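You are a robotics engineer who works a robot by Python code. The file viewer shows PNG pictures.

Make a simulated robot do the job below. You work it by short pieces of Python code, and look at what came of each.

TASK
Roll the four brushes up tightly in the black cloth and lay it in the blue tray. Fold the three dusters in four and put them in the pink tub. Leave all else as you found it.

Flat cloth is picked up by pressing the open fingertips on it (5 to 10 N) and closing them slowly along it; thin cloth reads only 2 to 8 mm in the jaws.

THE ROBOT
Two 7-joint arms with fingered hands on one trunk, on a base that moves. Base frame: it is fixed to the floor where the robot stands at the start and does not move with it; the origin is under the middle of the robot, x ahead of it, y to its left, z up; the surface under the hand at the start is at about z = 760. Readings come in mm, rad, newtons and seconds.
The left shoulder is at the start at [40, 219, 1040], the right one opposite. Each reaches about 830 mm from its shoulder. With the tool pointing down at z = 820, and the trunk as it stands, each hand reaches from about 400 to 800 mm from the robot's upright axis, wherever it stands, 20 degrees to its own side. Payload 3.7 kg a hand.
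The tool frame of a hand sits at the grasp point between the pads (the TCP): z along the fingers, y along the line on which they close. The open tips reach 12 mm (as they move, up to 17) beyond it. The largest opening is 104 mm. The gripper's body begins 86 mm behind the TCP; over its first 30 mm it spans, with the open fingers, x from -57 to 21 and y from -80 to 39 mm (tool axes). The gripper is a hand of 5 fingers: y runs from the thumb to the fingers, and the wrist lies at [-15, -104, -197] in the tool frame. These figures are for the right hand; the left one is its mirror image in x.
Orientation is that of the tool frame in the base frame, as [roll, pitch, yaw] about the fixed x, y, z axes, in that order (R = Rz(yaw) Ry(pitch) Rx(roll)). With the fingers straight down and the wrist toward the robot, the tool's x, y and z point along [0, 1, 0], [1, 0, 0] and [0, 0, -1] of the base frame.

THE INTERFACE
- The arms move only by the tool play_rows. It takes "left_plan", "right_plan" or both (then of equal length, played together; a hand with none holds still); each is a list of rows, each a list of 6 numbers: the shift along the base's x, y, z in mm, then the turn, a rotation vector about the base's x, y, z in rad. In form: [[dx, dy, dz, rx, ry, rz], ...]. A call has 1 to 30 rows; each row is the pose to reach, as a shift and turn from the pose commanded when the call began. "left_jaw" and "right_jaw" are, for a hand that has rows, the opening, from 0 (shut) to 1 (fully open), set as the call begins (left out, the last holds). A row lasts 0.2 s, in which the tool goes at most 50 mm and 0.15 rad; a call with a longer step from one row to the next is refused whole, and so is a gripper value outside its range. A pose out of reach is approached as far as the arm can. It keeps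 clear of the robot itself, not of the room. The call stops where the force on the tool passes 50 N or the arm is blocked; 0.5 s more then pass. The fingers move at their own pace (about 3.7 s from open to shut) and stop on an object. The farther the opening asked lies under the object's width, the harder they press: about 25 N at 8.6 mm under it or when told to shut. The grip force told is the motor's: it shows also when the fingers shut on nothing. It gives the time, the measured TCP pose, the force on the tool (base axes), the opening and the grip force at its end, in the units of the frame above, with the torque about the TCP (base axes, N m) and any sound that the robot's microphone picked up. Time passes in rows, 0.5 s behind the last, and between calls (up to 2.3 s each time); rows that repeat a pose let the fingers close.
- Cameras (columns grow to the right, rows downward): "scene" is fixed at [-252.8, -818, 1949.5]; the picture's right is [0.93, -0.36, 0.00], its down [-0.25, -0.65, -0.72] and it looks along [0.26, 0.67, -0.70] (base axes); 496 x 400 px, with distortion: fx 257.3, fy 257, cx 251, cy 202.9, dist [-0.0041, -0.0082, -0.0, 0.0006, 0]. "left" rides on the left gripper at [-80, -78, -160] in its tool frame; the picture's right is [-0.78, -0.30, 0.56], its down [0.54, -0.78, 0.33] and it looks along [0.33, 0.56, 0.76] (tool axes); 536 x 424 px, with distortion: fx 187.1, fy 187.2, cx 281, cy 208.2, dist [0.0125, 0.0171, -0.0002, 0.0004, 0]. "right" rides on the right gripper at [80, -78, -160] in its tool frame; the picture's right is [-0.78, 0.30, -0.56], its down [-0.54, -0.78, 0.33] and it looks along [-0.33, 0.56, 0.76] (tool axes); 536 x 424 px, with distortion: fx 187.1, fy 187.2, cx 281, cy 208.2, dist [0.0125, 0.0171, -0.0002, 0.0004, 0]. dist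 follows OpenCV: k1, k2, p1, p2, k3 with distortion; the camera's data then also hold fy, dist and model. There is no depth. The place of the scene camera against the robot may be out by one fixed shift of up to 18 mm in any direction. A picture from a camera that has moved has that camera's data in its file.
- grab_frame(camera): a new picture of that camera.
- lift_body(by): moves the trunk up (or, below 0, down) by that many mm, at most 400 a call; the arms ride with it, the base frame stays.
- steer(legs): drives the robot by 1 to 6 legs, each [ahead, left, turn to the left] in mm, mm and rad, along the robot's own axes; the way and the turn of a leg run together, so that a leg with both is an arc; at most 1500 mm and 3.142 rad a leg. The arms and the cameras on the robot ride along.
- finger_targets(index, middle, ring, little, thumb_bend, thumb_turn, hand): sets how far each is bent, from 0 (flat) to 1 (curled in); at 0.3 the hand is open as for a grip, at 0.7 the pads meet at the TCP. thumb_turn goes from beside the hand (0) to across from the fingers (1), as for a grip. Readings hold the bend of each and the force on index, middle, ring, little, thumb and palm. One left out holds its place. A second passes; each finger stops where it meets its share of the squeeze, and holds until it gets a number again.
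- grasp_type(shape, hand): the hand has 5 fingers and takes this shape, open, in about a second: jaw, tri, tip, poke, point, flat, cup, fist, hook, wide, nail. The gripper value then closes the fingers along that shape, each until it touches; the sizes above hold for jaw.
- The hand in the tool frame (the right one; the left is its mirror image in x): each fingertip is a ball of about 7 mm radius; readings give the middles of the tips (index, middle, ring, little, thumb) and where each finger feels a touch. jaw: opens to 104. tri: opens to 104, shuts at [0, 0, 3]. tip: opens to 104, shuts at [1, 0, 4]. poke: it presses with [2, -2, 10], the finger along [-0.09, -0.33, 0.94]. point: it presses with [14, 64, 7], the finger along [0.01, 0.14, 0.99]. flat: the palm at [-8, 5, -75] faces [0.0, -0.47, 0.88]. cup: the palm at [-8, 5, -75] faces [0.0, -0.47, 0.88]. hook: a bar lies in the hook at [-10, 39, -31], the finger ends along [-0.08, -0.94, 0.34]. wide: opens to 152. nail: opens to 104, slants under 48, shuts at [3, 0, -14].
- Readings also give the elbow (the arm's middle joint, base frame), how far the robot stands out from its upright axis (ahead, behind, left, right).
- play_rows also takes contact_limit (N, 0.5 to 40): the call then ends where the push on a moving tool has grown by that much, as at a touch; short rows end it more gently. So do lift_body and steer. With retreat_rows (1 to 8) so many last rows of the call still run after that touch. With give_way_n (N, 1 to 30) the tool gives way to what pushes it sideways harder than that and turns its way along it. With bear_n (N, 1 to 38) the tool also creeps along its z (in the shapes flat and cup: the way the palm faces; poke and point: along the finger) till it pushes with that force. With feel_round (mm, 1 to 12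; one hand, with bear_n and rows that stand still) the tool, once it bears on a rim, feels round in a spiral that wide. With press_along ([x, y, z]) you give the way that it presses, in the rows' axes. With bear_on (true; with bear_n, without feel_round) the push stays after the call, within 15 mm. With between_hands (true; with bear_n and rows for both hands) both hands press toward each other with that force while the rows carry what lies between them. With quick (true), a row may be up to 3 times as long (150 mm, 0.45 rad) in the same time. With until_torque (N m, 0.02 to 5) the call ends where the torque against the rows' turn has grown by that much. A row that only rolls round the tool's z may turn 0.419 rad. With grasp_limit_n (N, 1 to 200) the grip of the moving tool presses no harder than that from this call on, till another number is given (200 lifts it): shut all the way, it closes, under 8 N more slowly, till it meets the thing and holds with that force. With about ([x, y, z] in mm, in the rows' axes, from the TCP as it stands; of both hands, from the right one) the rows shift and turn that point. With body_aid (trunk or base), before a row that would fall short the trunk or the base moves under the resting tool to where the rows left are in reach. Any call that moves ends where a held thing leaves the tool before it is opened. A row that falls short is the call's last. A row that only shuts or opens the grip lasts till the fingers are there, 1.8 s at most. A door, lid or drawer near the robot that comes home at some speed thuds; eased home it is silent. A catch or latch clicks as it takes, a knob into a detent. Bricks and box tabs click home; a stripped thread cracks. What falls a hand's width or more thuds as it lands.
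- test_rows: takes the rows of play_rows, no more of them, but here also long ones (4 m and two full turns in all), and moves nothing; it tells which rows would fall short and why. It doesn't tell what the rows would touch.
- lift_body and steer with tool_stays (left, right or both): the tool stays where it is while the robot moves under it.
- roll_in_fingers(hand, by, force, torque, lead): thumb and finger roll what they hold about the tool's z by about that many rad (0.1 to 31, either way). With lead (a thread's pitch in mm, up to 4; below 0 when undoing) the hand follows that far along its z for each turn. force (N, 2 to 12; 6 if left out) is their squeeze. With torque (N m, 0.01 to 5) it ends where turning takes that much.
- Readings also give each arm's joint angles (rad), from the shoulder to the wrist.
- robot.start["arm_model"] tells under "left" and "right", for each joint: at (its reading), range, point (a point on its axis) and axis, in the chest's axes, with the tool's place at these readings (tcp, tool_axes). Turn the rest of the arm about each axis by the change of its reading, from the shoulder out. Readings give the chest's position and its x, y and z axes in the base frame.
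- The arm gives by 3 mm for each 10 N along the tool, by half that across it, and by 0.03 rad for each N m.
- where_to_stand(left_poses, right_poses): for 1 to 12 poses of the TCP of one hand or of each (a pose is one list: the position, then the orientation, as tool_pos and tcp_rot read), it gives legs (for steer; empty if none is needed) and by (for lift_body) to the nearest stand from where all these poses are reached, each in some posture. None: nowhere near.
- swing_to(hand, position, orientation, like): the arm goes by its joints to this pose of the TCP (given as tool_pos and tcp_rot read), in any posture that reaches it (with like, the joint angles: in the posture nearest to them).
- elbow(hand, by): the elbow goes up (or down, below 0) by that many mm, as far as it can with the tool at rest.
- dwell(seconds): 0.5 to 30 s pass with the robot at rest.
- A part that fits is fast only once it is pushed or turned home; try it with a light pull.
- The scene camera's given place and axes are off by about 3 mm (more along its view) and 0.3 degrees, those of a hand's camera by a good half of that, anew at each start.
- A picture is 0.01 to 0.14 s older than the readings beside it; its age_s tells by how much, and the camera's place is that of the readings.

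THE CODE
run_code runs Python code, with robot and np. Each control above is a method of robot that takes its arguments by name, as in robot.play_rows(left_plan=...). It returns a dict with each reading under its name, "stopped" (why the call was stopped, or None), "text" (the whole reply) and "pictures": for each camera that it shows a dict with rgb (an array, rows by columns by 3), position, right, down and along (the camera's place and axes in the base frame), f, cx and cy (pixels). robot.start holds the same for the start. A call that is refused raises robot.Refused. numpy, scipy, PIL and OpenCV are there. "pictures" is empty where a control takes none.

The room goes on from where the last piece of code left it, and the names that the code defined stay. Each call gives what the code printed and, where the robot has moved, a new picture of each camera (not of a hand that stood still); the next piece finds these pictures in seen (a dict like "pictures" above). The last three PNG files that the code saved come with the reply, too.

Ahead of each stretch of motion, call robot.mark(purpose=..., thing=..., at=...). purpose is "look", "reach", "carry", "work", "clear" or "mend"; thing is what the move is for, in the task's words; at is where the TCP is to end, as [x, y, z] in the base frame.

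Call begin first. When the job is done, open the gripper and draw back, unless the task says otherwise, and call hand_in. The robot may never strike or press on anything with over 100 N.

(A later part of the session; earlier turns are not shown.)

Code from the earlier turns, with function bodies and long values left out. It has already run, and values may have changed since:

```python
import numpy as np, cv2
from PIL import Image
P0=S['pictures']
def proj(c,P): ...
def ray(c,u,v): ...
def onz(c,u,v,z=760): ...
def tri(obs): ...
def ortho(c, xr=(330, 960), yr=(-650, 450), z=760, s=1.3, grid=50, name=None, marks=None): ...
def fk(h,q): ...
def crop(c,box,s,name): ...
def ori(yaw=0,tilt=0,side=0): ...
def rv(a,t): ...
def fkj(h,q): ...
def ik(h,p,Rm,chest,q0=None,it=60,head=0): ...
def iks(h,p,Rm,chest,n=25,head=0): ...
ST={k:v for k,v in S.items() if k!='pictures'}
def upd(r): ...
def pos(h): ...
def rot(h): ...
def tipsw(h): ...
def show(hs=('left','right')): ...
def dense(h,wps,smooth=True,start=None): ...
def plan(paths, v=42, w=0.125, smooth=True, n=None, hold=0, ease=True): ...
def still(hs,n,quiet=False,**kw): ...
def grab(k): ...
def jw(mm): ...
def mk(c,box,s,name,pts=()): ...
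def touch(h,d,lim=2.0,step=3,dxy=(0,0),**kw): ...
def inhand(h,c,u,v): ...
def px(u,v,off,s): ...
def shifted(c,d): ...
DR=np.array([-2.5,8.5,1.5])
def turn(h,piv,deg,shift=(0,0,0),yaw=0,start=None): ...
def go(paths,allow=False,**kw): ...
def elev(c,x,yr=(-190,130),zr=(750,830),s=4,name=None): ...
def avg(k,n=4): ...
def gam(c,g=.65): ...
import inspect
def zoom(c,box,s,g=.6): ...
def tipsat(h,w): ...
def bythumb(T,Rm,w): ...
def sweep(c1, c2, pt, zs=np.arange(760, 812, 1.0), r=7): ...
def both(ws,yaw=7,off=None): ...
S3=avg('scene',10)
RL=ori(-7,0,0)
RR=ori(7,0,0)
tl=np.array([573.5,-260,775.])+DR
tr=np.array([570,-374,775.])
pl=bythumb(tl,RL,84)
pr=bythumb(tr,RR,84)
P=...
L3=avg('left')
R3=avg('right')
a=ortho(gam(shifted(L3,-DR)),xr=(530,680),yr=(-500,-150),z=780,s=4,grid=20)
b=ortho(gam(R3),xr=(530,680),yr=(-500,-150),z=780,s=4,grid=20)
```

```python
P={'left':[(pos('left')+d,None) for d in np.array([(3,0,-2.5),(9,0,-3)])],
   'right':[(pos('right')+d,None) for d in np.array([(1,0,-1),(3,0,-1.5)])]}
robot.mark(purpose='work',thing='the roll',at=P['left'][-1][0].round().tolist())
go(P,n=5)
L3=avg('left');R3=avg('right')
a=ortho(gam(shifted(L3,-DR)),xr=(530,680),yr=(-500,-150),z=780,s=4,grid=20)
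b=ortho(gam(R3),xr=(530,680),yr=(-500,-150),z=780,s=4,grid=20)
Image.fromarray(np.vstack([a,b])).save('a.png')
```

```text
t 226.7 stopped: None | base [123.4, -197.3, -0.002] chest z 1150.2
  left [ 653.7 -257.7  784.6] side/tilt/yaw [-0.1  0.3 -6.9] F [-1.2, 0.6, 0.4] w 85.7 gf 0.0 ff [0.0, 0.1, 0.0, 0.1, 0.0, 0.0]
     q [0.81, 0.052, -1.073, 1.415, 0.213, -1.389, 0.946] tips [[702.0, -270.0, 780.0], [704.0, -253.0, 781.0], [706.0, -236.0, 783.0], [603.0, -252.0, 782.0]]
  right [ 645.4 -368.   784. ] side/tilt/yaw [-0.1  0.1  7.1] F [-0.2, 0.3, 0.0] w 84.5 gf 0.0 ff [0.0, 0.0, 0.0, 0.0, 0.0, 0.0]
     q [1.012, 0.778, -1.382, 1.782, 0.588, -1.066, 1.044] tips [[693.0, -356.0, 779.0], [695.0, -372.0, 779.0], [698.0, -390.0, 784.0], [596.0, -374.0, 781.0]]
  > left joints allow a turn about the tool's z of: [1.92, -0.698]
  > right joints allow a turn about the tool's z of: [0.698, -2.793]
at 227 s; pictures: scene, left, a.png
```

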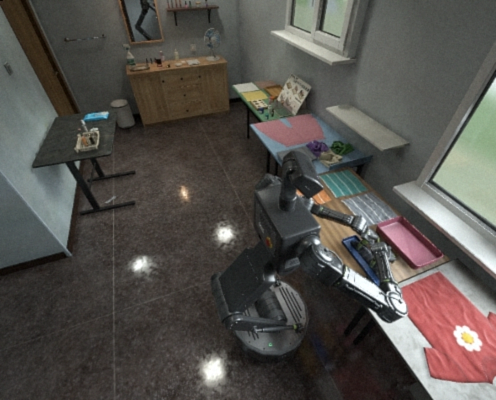

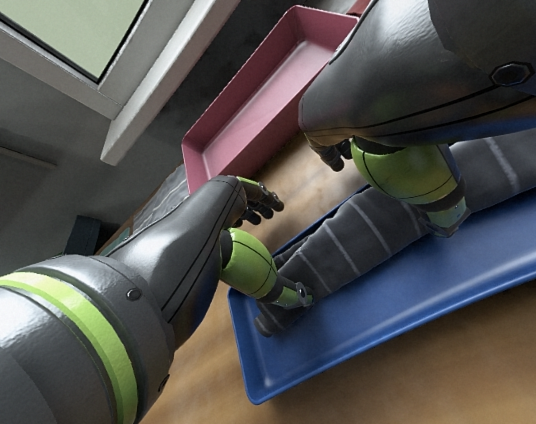

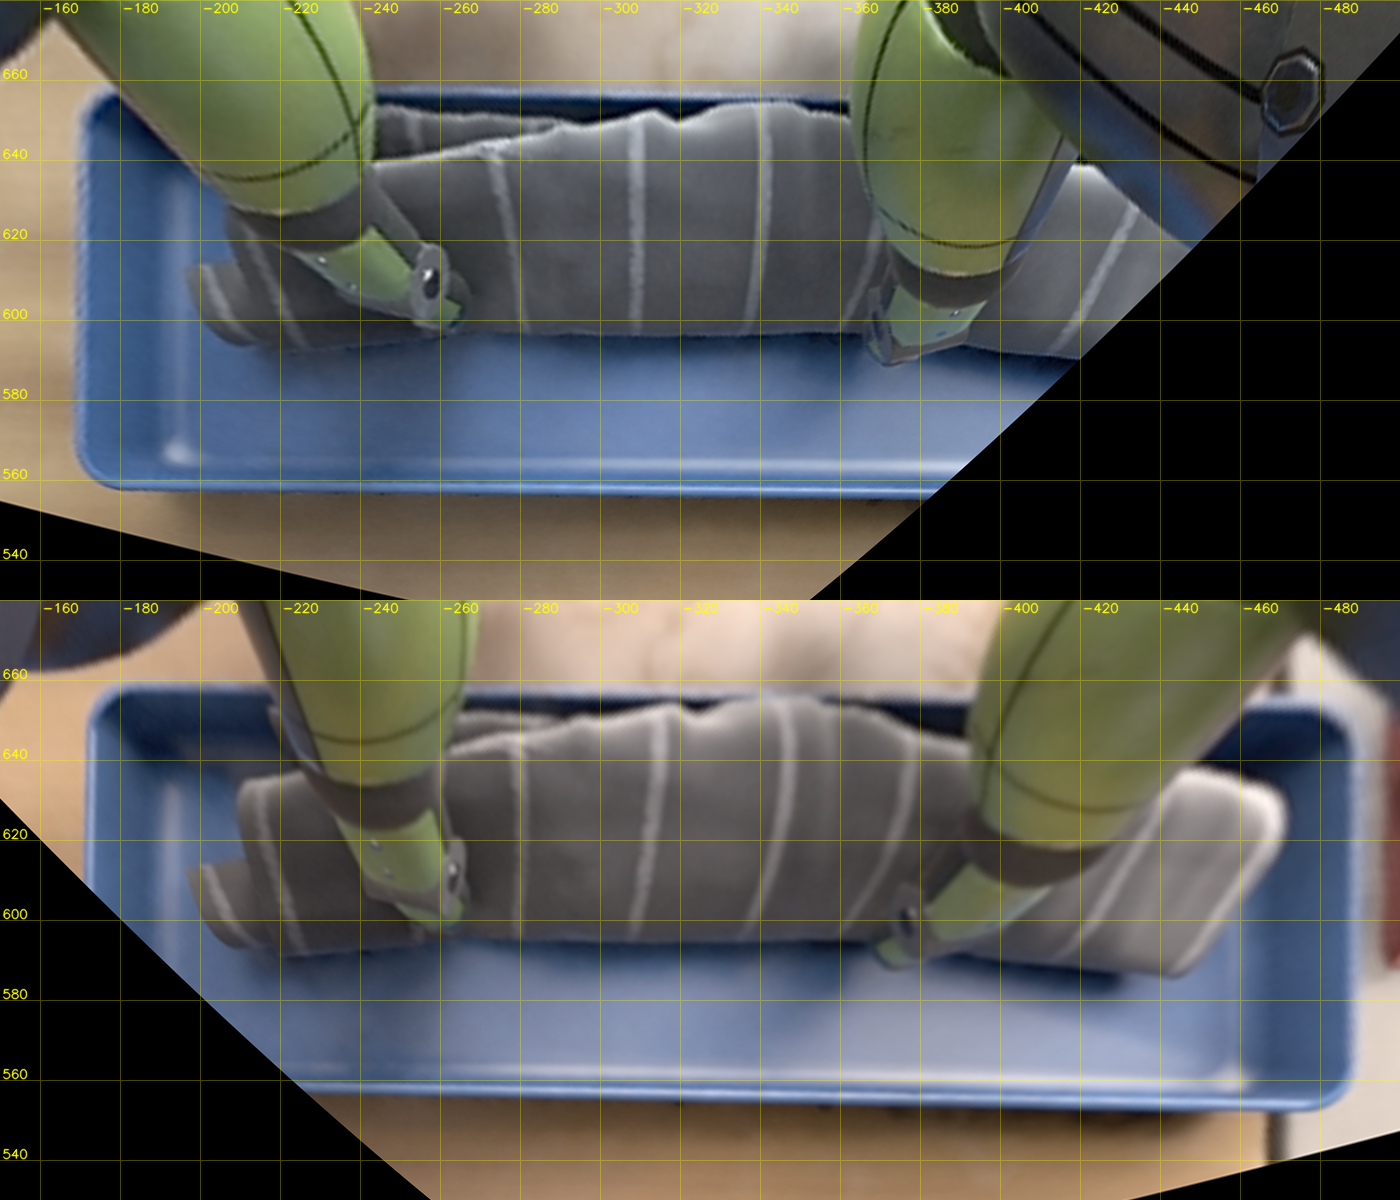

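```python
P={'left':[(pos('left')+[-9,0,4],None),(pos('left')+[-10,6,30],None),(np.array([655,-205,862.]),ori(-7,8,0))],
   'right':[(pos('right')+[-9,0,4],None),(pos('right')+[-10,-2,30],None),(np.array([655,-400,862.]),ori(7,8,0))]}
robot.mark(purpose='clear',thing='the roll',at=[655,-205,862])
go(P,n=10,left_jaw=jw(60),right_jaw=jw(60))
L3=avg('left',6);R3=avg('right',6);S3=avg('scene',8)
a=ortho(gam(shifted(L3,-DR)),xr=(530,680),yr=(-500,-150),z=780,s=4,grid=20)
b=ortho(gam(R3),xr=(530,680),yr=(-500,-150),z=780,s=4,grid=20)
Image.fromarray(np.vstack([a,b])).save('a.png')
Image.fromarray(zoom(S3,(330,225,400,295),12,.75)).save('c.png');print(L3['position'],R3['position'])
```

```text
t 229.2 stopped: None | base [123.4, -197.3, -0.002] chest z 1150.5
  left [ 655.1 -204.6  862.2] side/tilt/yaw [ 0.3  7.5 -6.8] F [0.1, -0.2, -0.3] w 59.9 gf 0.1 ff [0.0, 0.1, 0.1, 0.0, 0.1, 0.0]
     q [0.929, 0.141, -0.935, 1.541, 0.447, -1.635, 0.82] tips [[690.0, -215.0, 854.0], [692.0, -198.0, 854.0], [695.0, -181.0, 856.0], [617.0, -200.0, 864.0]]
  right [ 655.2 -400.3  861.7] side/tilt/yaw [0.1 7.5 7.2] F [-0.1, -0.1, -0.2] w 60.4 gf 0.1 ff [0.0, 0.1, 0.0, 0.1, 0.0, 0.0]
     q [1.201, 0.829, -1.321, 1.751, 0.951, -1.22, 0.826] tips [[690.0, -389.0, 852.0], [692.0, -407.0, 853.0], [696.0, -423.0, 857.0], [618.0, -405.0, 864.0]]
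  > left joints allow a turn about the tool's z of: [1.92, -1.571]
  > right joints allow a turn about the tool's z of: [2.618, -2.094]
[ 590.1 -277.7 1030.5] [ 589.8 -328.6 1031.1]
at 229 s; pictures: scene, right, left, a.png, c.png
```

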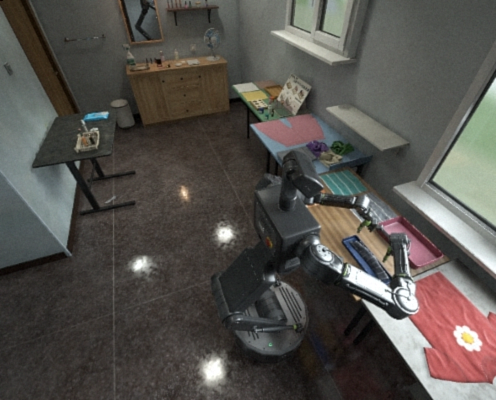

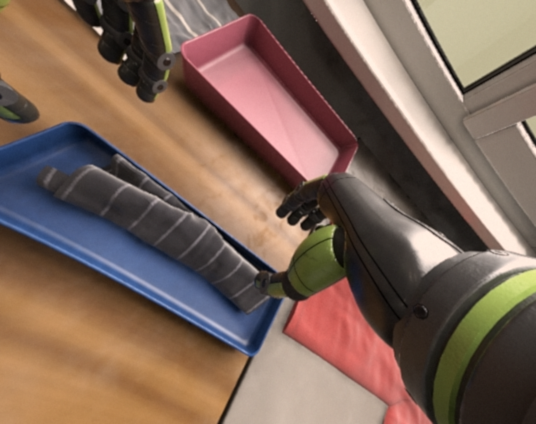

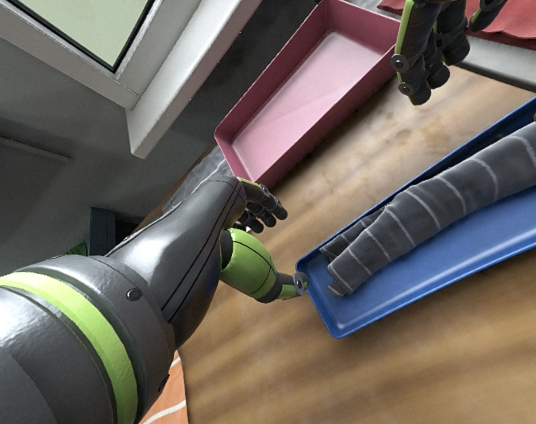

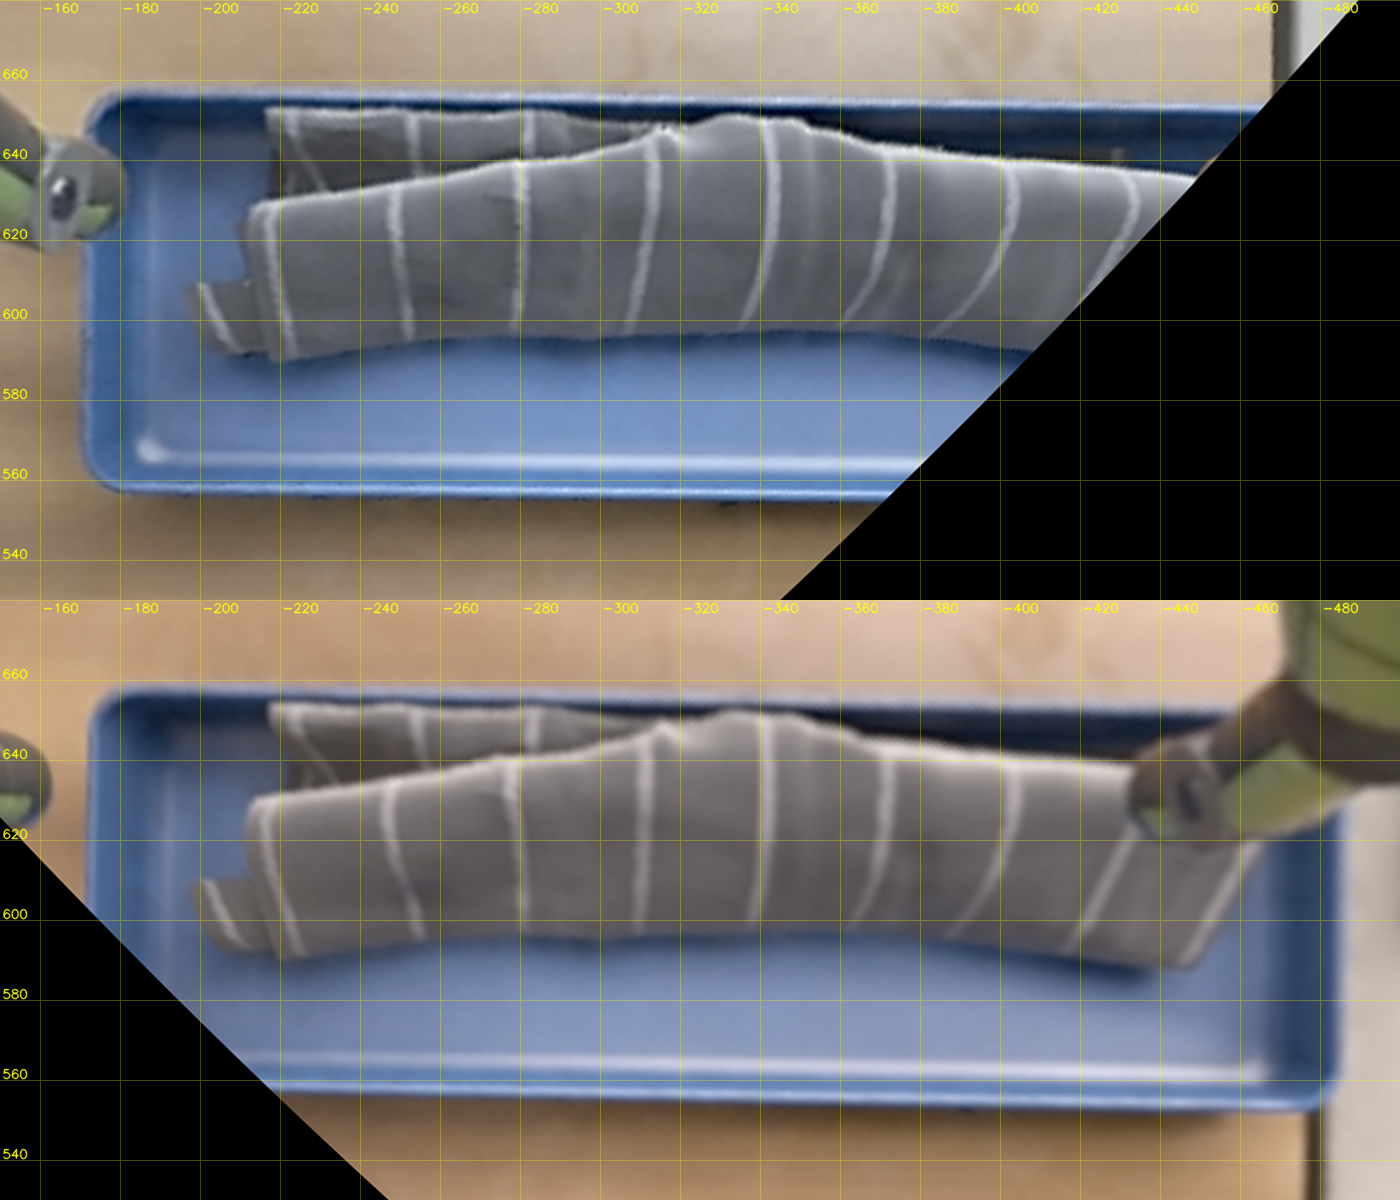

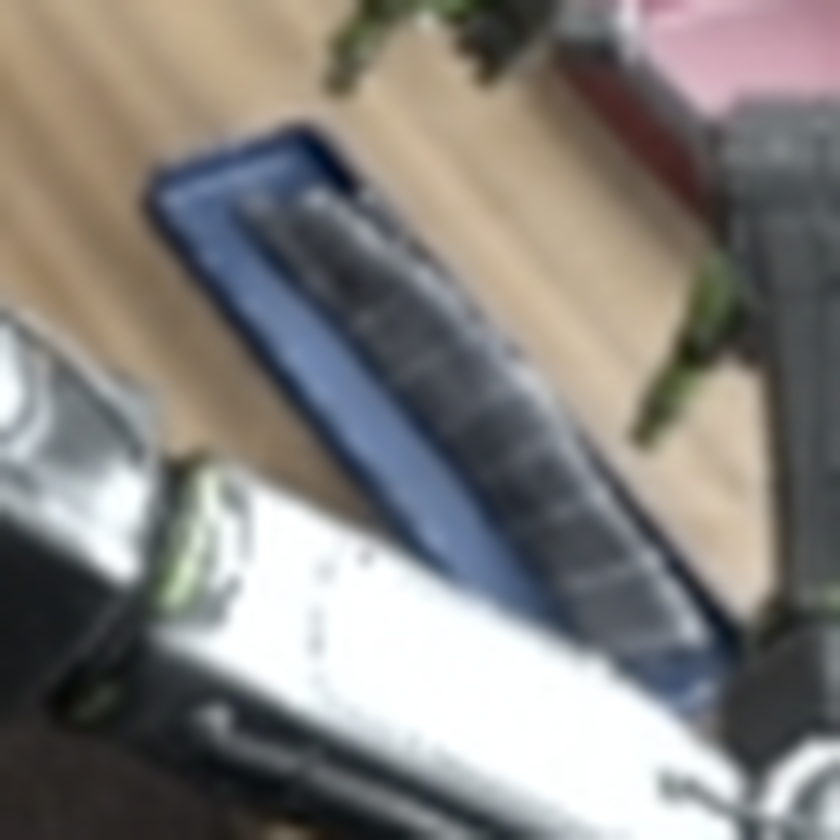

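```python
print(ST['stands out'],ST['chest position'])
Image.fromarray(zoom(P0['scene'],(170,120,420,370),5,.6)).save('a.png')
Image.fromarray(zoom(S3,(170,150,420,400),5,.6)).save('b.png')
for bx in (220,255,280):
    ch=np.array([bx,-7,1150.])+ (np.array(ST['chest position'])-[121,-200.7,1150])
    for h,y in (('left',66),('right',-80)):
        for p,t in (((887,y,770),0),((887,y,925),0),((715,y,780),-35)):
            e,q,el,m=ik(h,p,ori(0,t,0),ch,ST[h+'_joint angles']);print(bx,h,p,t,round(e,1),q.round(2),round(m,2))
```

```text
[600.0, 350.0, 320.0, 510.0] [126.3, -199.4, 1150.5]
220 left (887, 66, 770) 0 0.0 [ 1.03  0.15 -1.09  0.9   0.48 -1.02  0.78] 0.55
220 left (887, 66, 925) 0 0.0 [ 1.32  0.26 -1.2   1.13  0.75 -1.29  0.83] 0.66
220 left (715, 66, 780) -35 0.0 [ 0.24  0.39 -0.93  1.88 -0.7  -1.06  1.23] 0.63
220 right (887, -80, 770) 0 0.0 [ 1.09  0.18 -1.24  0.91  0.58 -0.98  0.85] 0.58
220 right (887, -80, 925) 0 0.0 [ 1.39  0.29 -1.33  1.14  0.85 -1.23  0.88] 0.69
220 right (715, -80, 780) -35 0.0 [ 0.32  0.45 -1.03  1.89 -0.68 -1.12  1.32] 0.63
255 left (887, 66, 770) 0 0.0 [ 0.96  0.24 -1.09  1.15  0.43 -1.12  0.87] 0.64
255 left (887, 66, 925) 0 0.0 [ 1.32  0.35 -1.27  1.34  0.77 -1.34  0.96] 0.67
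255 left (715, 66, 780) -35 0.0 [ 0.14  0.4  -0.93  1.97 -0.77 -1.09  1.22] 0.54
255 right (887, -80, 770) 0 0.0 [ 1.04  0.28 -1.25  1.15  0.53 -1.08  0.96] 0.68
255 right (887, -80, 925) 0 0.0 [ 1.39  0.37 -1.39  1.35  0.85 -1.28  1.01] 0.72
255 right (715, -80, 780) -35 0.0 [ 0.21  0.46 -1.02  1.98 -0.75 -1.15  1.3 ] 0.54
280 left (887, 66, 770) 0 0.0 [ 0.91  0.29 -1.1   1.29  0.4  -1.19  0.92] 0.69
280 left (887, 66, 925) 0 0.0 [ 1.34  0.4  -1.32  1.48  0.79 -1.37  1.05] 0.64
280 left (715, 66, 780) -35 0.0 [ 0.07  0.41 -0.94  2.03 -0.83 -1.11  1.22] 0.48
280 right (887, -80, 770) 0 0.0 [ 1.01  0.34 -1.27  1.29  0.5  -1.14  1.03] 0.74
280 right (887, -80, 925) 0 0.0 [ 1.41  0.43 -1.42  1.48  0.85 -1.32  1.1 ] 0.69
280 right (715, -80, 780) -35 0.0 [ 0.13  0.46 -1.01  2.03 -0.81 -1.16  1.28] 0.48
at 229 s; pictures: a.png, b.png
```

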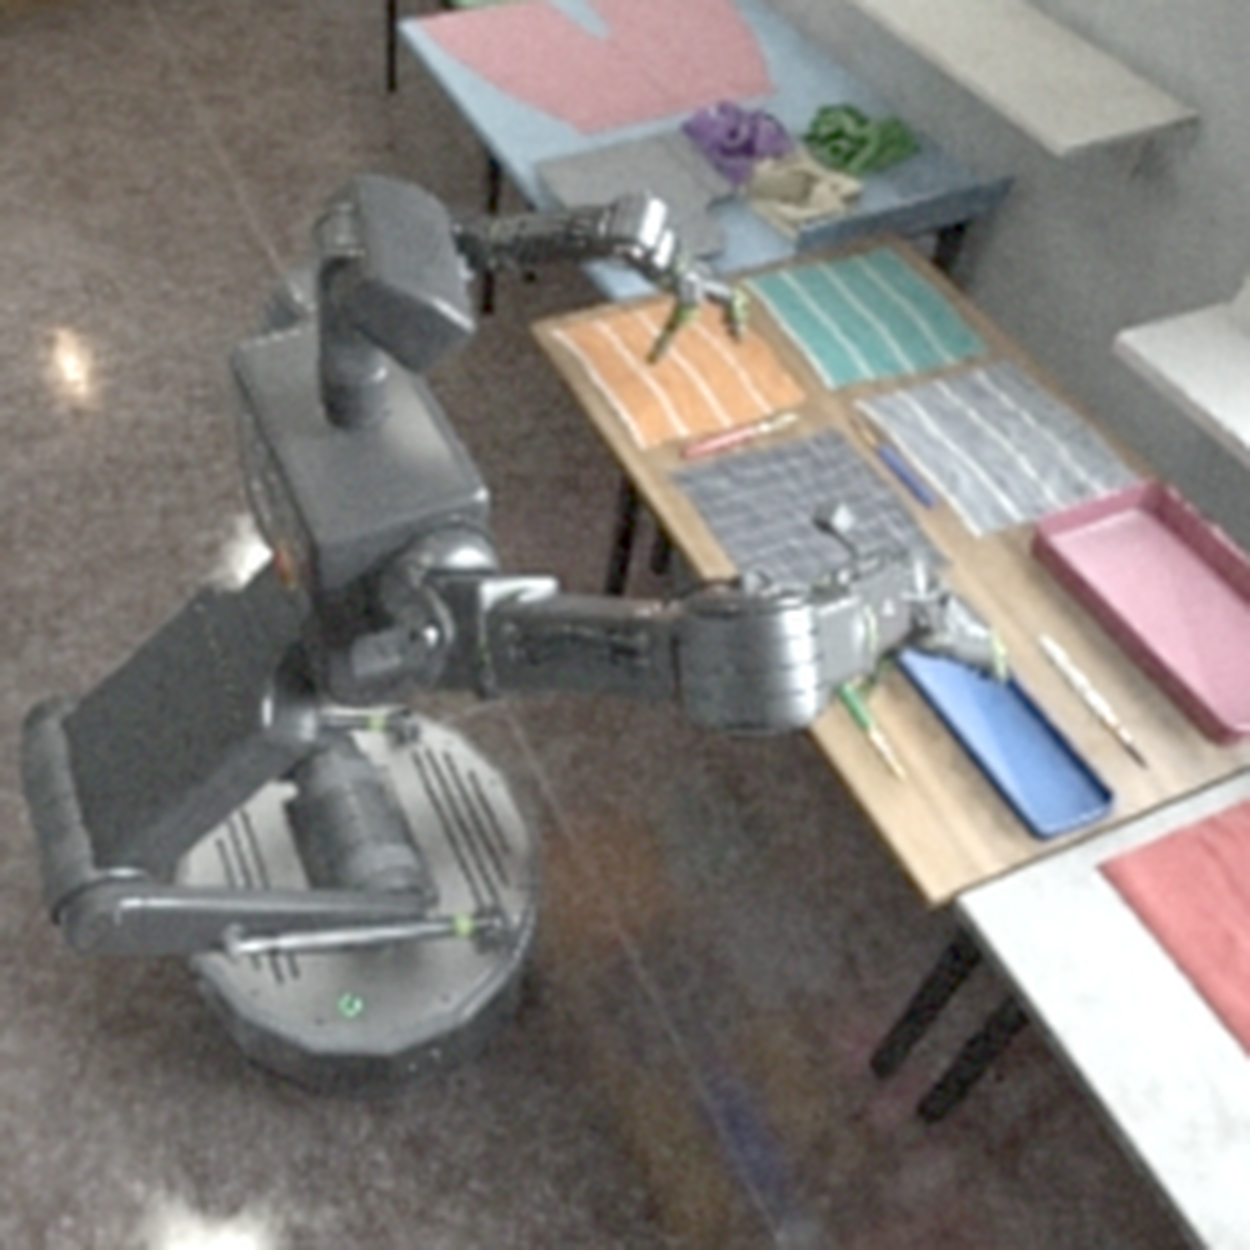

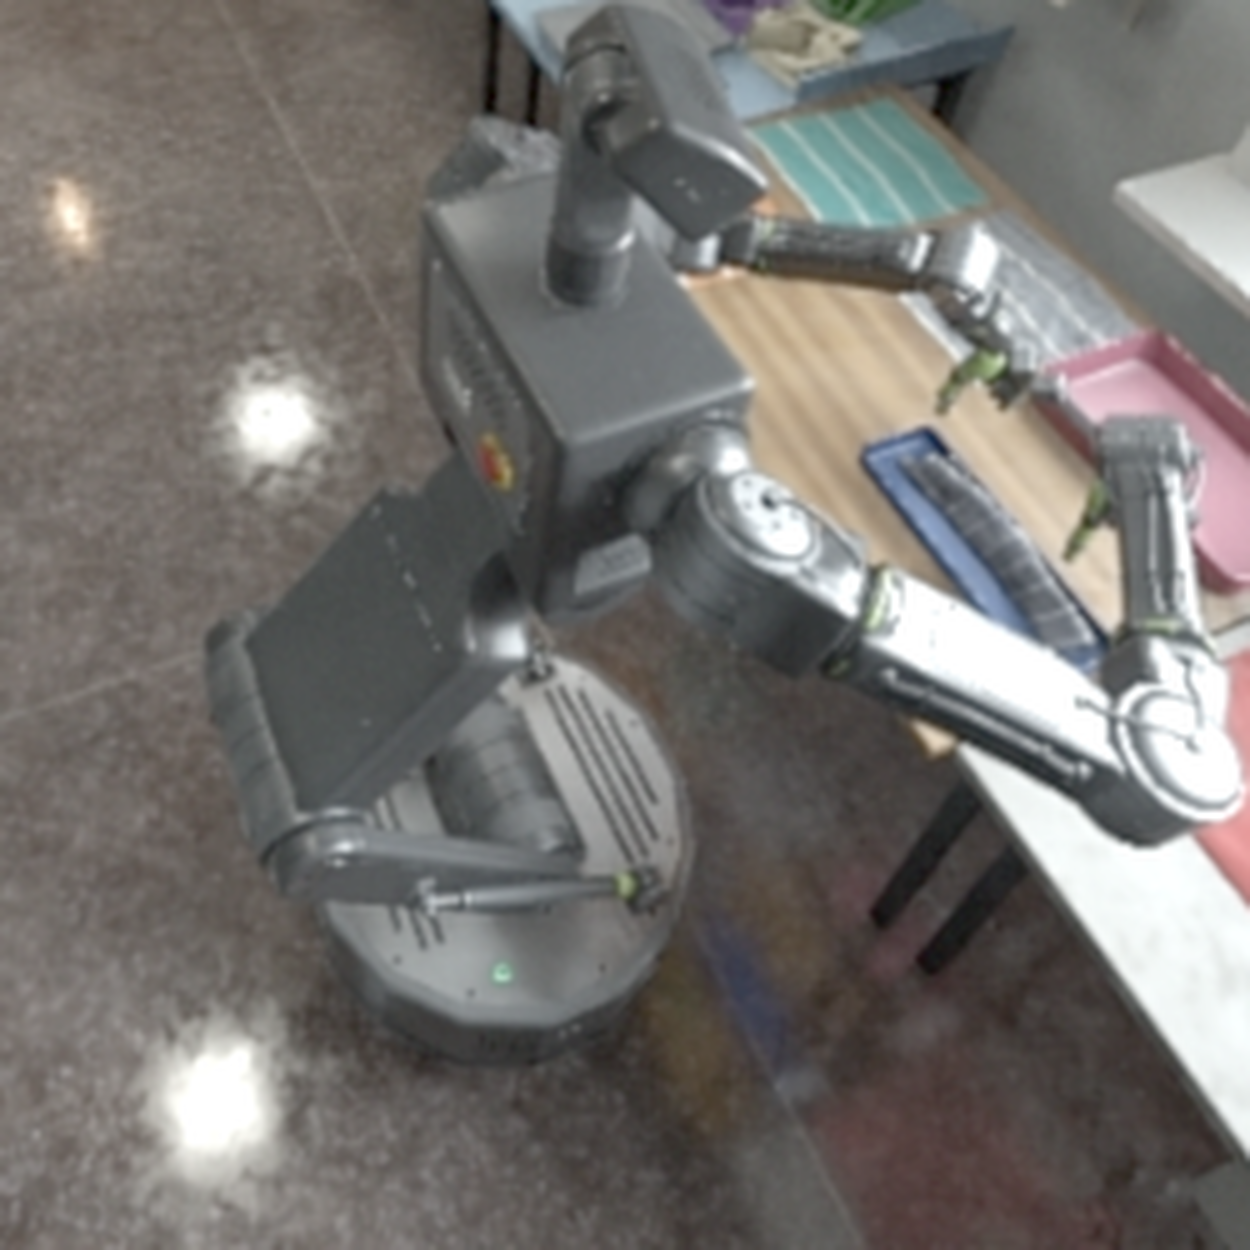

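```python
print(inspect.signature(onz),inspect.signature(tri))
S0=P0['scene']
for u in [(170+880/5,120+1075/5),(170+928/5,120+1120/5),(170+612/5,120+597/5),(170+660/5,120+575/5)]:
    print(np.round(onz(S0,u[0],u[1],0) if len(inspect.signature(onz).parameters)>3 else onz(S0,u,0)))
# base outline at start
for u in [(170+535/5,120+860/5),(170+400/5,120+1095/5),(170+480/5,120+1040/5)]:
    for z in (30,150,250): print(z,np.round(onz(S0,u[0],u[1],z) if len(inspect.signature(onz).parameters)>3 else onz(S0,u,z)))
a=ortho(gam(shifted(L3,-DR)),xr=(760,1060),yr=(-520,-120),z=810,s=2.5,grid=20)
b=ortho(gam(R3),xr=(760,1060),yr=(-520,-120),z=810,s=2.5,grid=20)
Image.fromarray(np.vstack([a,b])).save('a.png')
a=ortho(gam(shifted(L3,-DR)),xr=(760,1060),yr=(-520,-120),z=762,s=2.5,grid=20)
b=ortho(gam(R3),xr=(760,1060),yr=(-520,-120),z=762,s=2.5,grid=20)
Image.fromarray(np.vstack([a,b])).save('b.png')
```

```text
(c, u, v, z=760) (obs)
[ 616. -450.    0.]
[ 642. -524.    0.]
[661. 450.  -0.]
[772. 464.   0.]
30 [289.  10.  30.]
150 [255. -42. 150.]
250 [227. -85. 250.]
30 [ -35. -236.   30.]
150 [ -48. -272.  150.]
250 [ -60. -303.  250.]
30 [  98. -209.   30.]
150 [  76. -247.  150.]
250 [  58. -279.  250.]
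at 229 s; pictures: a.png, b.png
```

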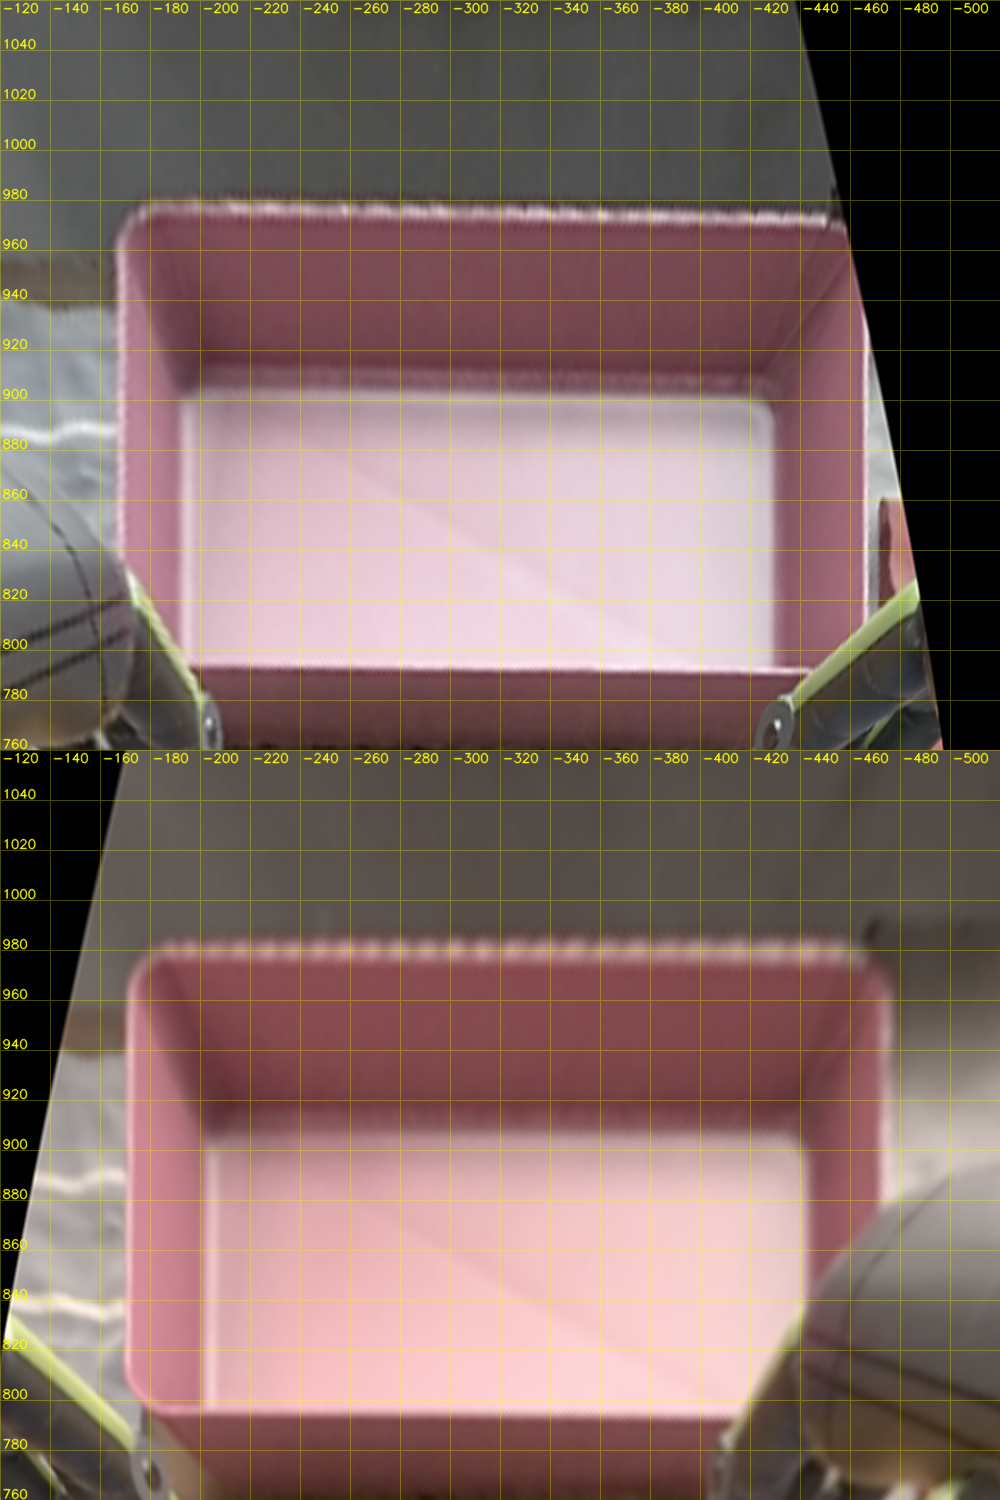

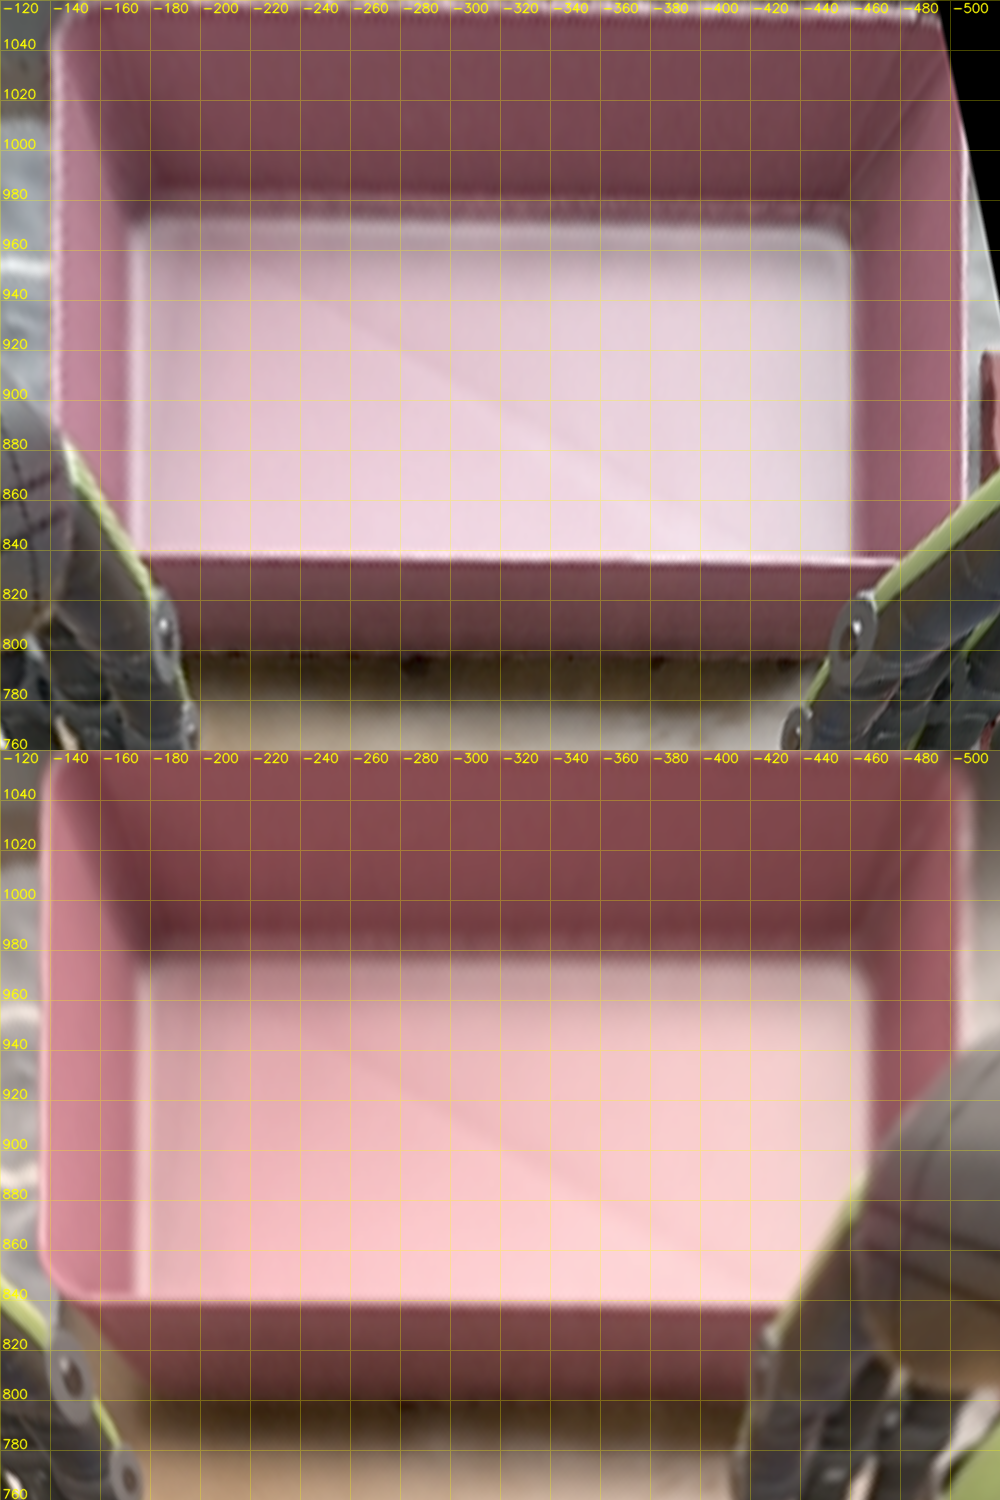

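```python
for b in ((300,-100),(290,-130),(320,-130),(300,-60)):
  for cz in (1150,1080):
    ch=np.array([b[0]+5,b[1],cz]);s=''
    for h,p,y,t in (('left',(887,66,770),0,0),('left',(887,66,925),0,0),('left',(715,66,780),0,-35),('right',(887,-80,770),0,0),('right',(887,-80,925),0,0),('right',(715,-80,780),0,-35),('right',(778,-7,772),90,0),('right',(888,-165,930),90,-15),('right',(888,-425,780),90,-25),('right',(888,-310,780),90,-30)):
        e,q,el,m=ik(h,p,ori(y,t,0),ch,ST[h+'_joint angles']);s+=' [%.0f e%.2f m%.2f]'%(e,q[3],m)
    print(b,cz,s)
ortho(gam(P0['scene']),xr=(720,1060),yr=(-160,440),z=760,s=2.2,grid=20,name='a.png');
```

```text
(300, -100) 1150  [0 e1.48 m0.85] [0 e1.66 m0.66] [0 e2.17 m0.35] [0 e1.20 m0.52] [0 e1.39 m0.60] [0 e1.89 m0.57] [0 e1.19 m0.54] [0 e0.94 m0.62] [59 e0.35 m0.29] [28 e0.35 m0.32]
(300, -100) 1080  [0 e1.59 m0.74] [0 e1.65 m0.63] [0 e2.37 m0.14] [0 e1.33 m0.57] [0 e1.39 m0.60] [0 e2.07 m0.44] [0 e1.32 m0.58] [0 e0.96 m0.56] [38 e0.35 m0.22] [4 e0.28 m0.25]
(290, -130) 1150  [0 e1.44 m0.89] [0 e1.62 m0.69] [0 e2.15 m0.36] [0 e1.05 m0.41] [0 e1.26 m0.49] [0 e1.79 m0.48] [0 e1.05 m0.43] [0 e0.84 m0.63] [55 e0.35 m0.32] [29 e0.35 m0.32]
(290, -130) 1080  [0 e1.55 m0.77] [0 e1.61 m0.65] [0 e2.36 m0.15] [0 e1.19 m0.46] [0 e1.26 m0.49] [0 e1.97 m0.42] [0 e1.18 m0.48] [0 e0.87 m0.58] [34 e0.35 m0.27] [5 e0.31 m0.28]
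(320, -130) 1150  [0 e1.58 m0.86] [0 e1.76 m0.67] [0 e2.21 m0.30] [0 e1.22 m0.47] [0 e1.41 m0.53] [0 e1.85 m0.48] [0 e1.22 m0.49] [0 e1.08 m0.68] [30 e0.35 m0.32] [3 e0.05 m0.02]
(320, -130) 1080  [0 e1.69 m0.74] [0 e1.75 m0.63] [0 e2.43 m0.08] [0 e1.34 m0.51] [0 e1.41 m0.53] [0 e2.03 m0.41] [0 e1.34 m0.53] [0 e1.10 m0.63] [9 e0.35 m0.22] [0 e0.68 m0.42]
(300, -60) 1150  [0 e1.46 m0.81] [0 e1.63 m0.64] [0 e2.14 m0.38] [0 e1.30 m0.63] [0 e1.49 m0.65] [0 e1.98 m0.53] [0 e1.28 m0.65] [0 e0.93 m0.57] [77 e0.35 m0.24] [40 e0.35 m0.32]
(300, -60) 1080  [0 e1.57 m0.70] [0 e1.63 m0.62] [0 e2.34 m0.17] [0 e1.42 m0.68] [0 e1.48 m0.62] [0 e2.17 m0.34] [0 e1.40 m0.69] [0 e0.95 m0.52] [57 e0.35 m0.17] [17 e0.35 m0.27]
at 229 s; pictures: a.png
```

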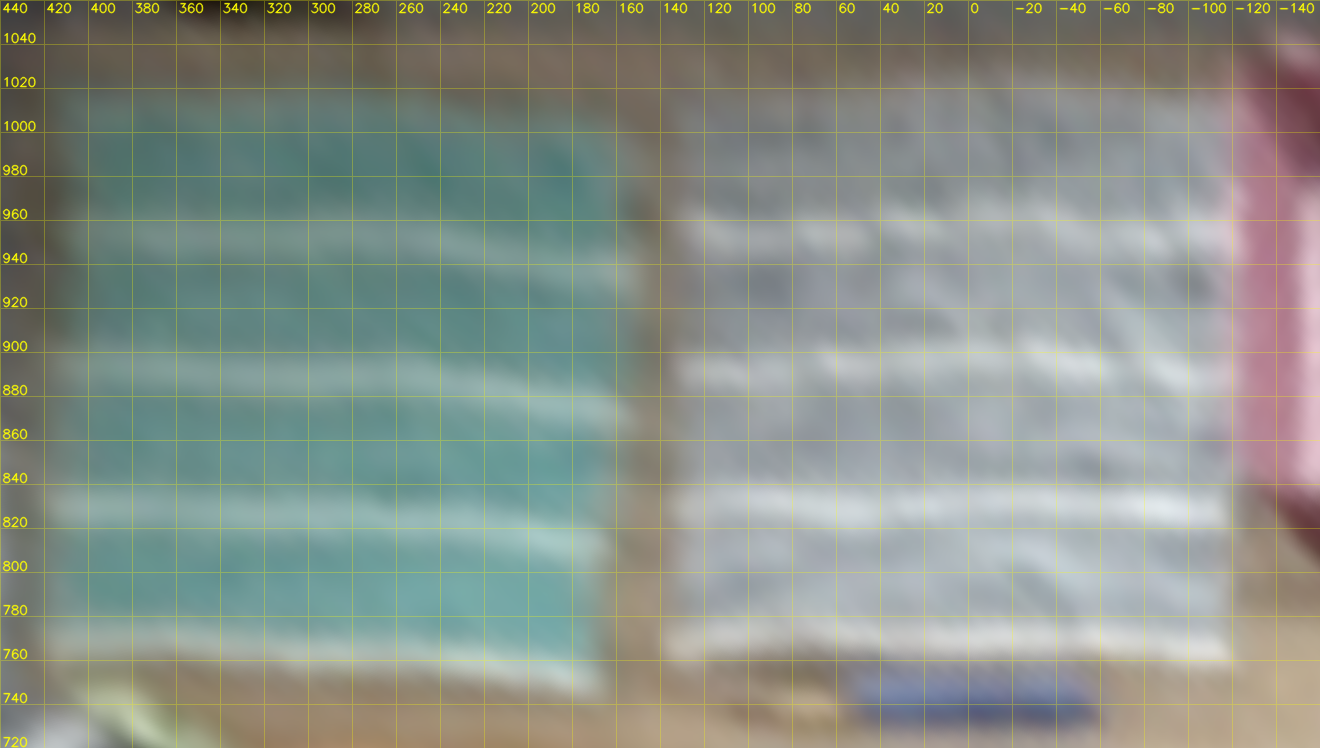

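```python
ch=np.array([305,-100,1150.])
for p,t in (((888,-480,930),0),((888,-470,905),10),((888,-335,780),35)):
    e,q,el,m=ik('right',p,ori(90,t,0),ch,ST['right_joint angles']);print(p,t,round(e),q.round(2),round(m,2))
robot.mark(purpose='reach',thing='the grey duster',at=[887,66,772])
r=upd(robot.steer(legs=[[179,100,0]]));show()
L3=avg('left');R3=avg('right')
ortho(gam(L3),xr=(720,1060),yr=(-200,200),z=761,s=3,grid=20,name='a.png');
```

```text
(888, -480, 930) 0 11 [ 1.52  0.47 -0.99  0.05  1.6  -1.8  -1.93] 0.02
(888, -470, 905) 10 0 [ 1.41  0.59 -1.17  0.48  1.71 -1.66 -1.68] 0.35
(888, -335, 780) 35 0 [ 1.24  0.35 -1.38  0.78  1.34 -1.39 -1.15] 0.62
t 231.4 stopped: None | base [302.0, -99.8, -0.001] chest z 1150.6
  left [ 837.6 -102.9  861.8] side/tilt/yaw [ 0.2  7.8 -6.6] F [-0.7, 0.6, -0.1] w 59.9 gf 0.1 ff [0.1, 0.0, 0.0, 0.0, 0.0, 0.0]
     q [0.932, 0.138, -0.934, 1.532, 0.452, -1.634, 0.817] tips [[873.0, -113.0, 853.0], [875.0, -97.0, 854.0], [877.0, -79.0, 856.0], [800.0, -99.0, 864.0]]
  right [ 837.6 -298.1  861.9] side/tilt/yaw [0.  7.9 7.5] F [-0.1, 0.2, 0.0] w 60.4 gf 0.1 ff [0.1, 0.1, 0.0, 0.1, 0.1, 0.0]
     q [1.203, 0.826, -1.321, 1.747, 0.956, -1.225, 0.822] tips [[872.0, -287.0, 852.0], [875.0, -304.0, 853.0], [878.0, -320.0, 857.0], [800.0, -303.0, 864.0]]
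at 231 s; pictures: scene, right, left, a.png
```

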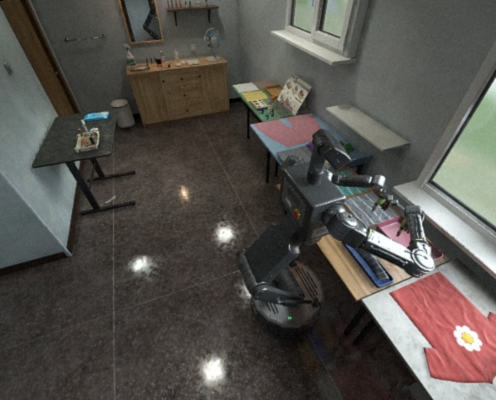

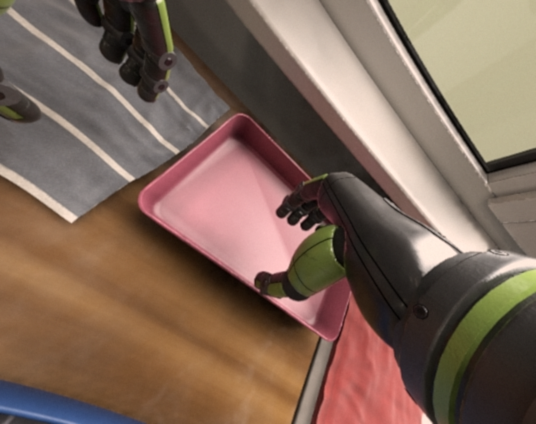

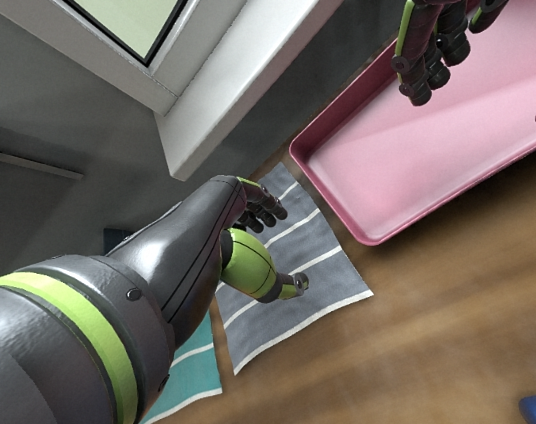

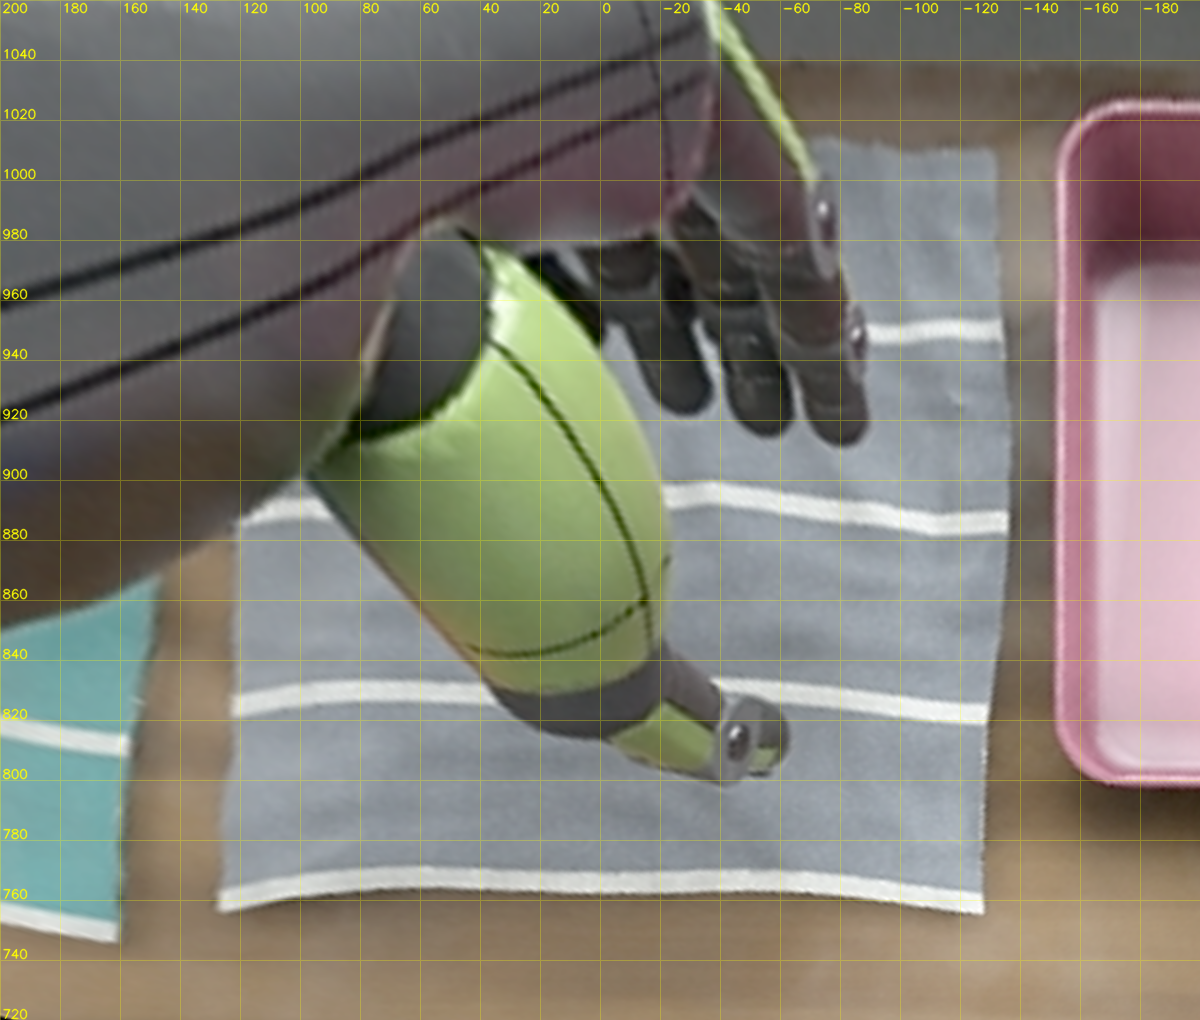

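```python
R00=ori(0,-0.5,0)
robot.mark(purpose='reach',thing='the grey duster',at=[889,68,772])
go({'left':[(np.array([872,20,850.]),ori(-2,3,0)),(np.array([888,66,822.]),R00),(np.array([889,68,800.]),R00)],
    'right':[(np.array([872,-145,855.]),ori(2,3,0)),(np.array([889,-92,824.]),R00),(np.array([890.5,-88.5,799.]),R00)]},n=11,left_jaw=jw(40),right_jaw=jw(40))
L3=avg('left');R3=avg('right')
a=ortho(gam(L3),xr=(740,1040),yr=(-160,160),z=761.5,s=2.4,grid=20,marks=[pos('left')])
b=ortho(gam(R3),xr=(740,1040),yr=(-160,160),z=760,s=2.4,grid=20,marks=[pos('right')])
Image.fromarray(np.hstack([a,b])).save('a.png')
```

```text
t 234.7 stopped: None | base [302.0, -99.9, -0.001] chest z 1150.5
  left [888.7  68.1 800.6] side/tilt/yaw [-0.2 -0.3 -0.1] F [-0.2, -0.1, -0.2] w 39.1 gf 0.0 ff [0.0, 0.0, 0.0, 0.0, 0.1, 0.1]
     q [0.754, 0.492, -0.813, 1.552, 0.429, -1.272, 0.717] tips [[915.0, 62.0, 797.0], [916.0, 78.0, 796.0], [917.0, 96.0, 801.0], [861.0, 68.0, 797.0]]
  right [890.6 -88.4 798.8] side/tilt/yaw [-0.  -0.6  0.1] F [0.0, 0.2, 0.1] w 39.0 gf 0.1 ff [0.0, 0.1, 0.0, 0.0, 0.1, 0.0]
     q [1.152, 0.187, -1.445, 1.302, 0.545, -1.236, 1.236] tips [[918.0, -82.0, 795.0], [917.0, -100.0, 795.0], [917.0, -116.0, 799.0], [862.0, -89.0, 796.0]]
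  > left joints allow a turn about the tool's z of: [1.92, -1.92]
  > right joints allow a turn about the tool's z of: [1.047, -1.745]
at 235 s; pictures: scene, right, left, a.png
```

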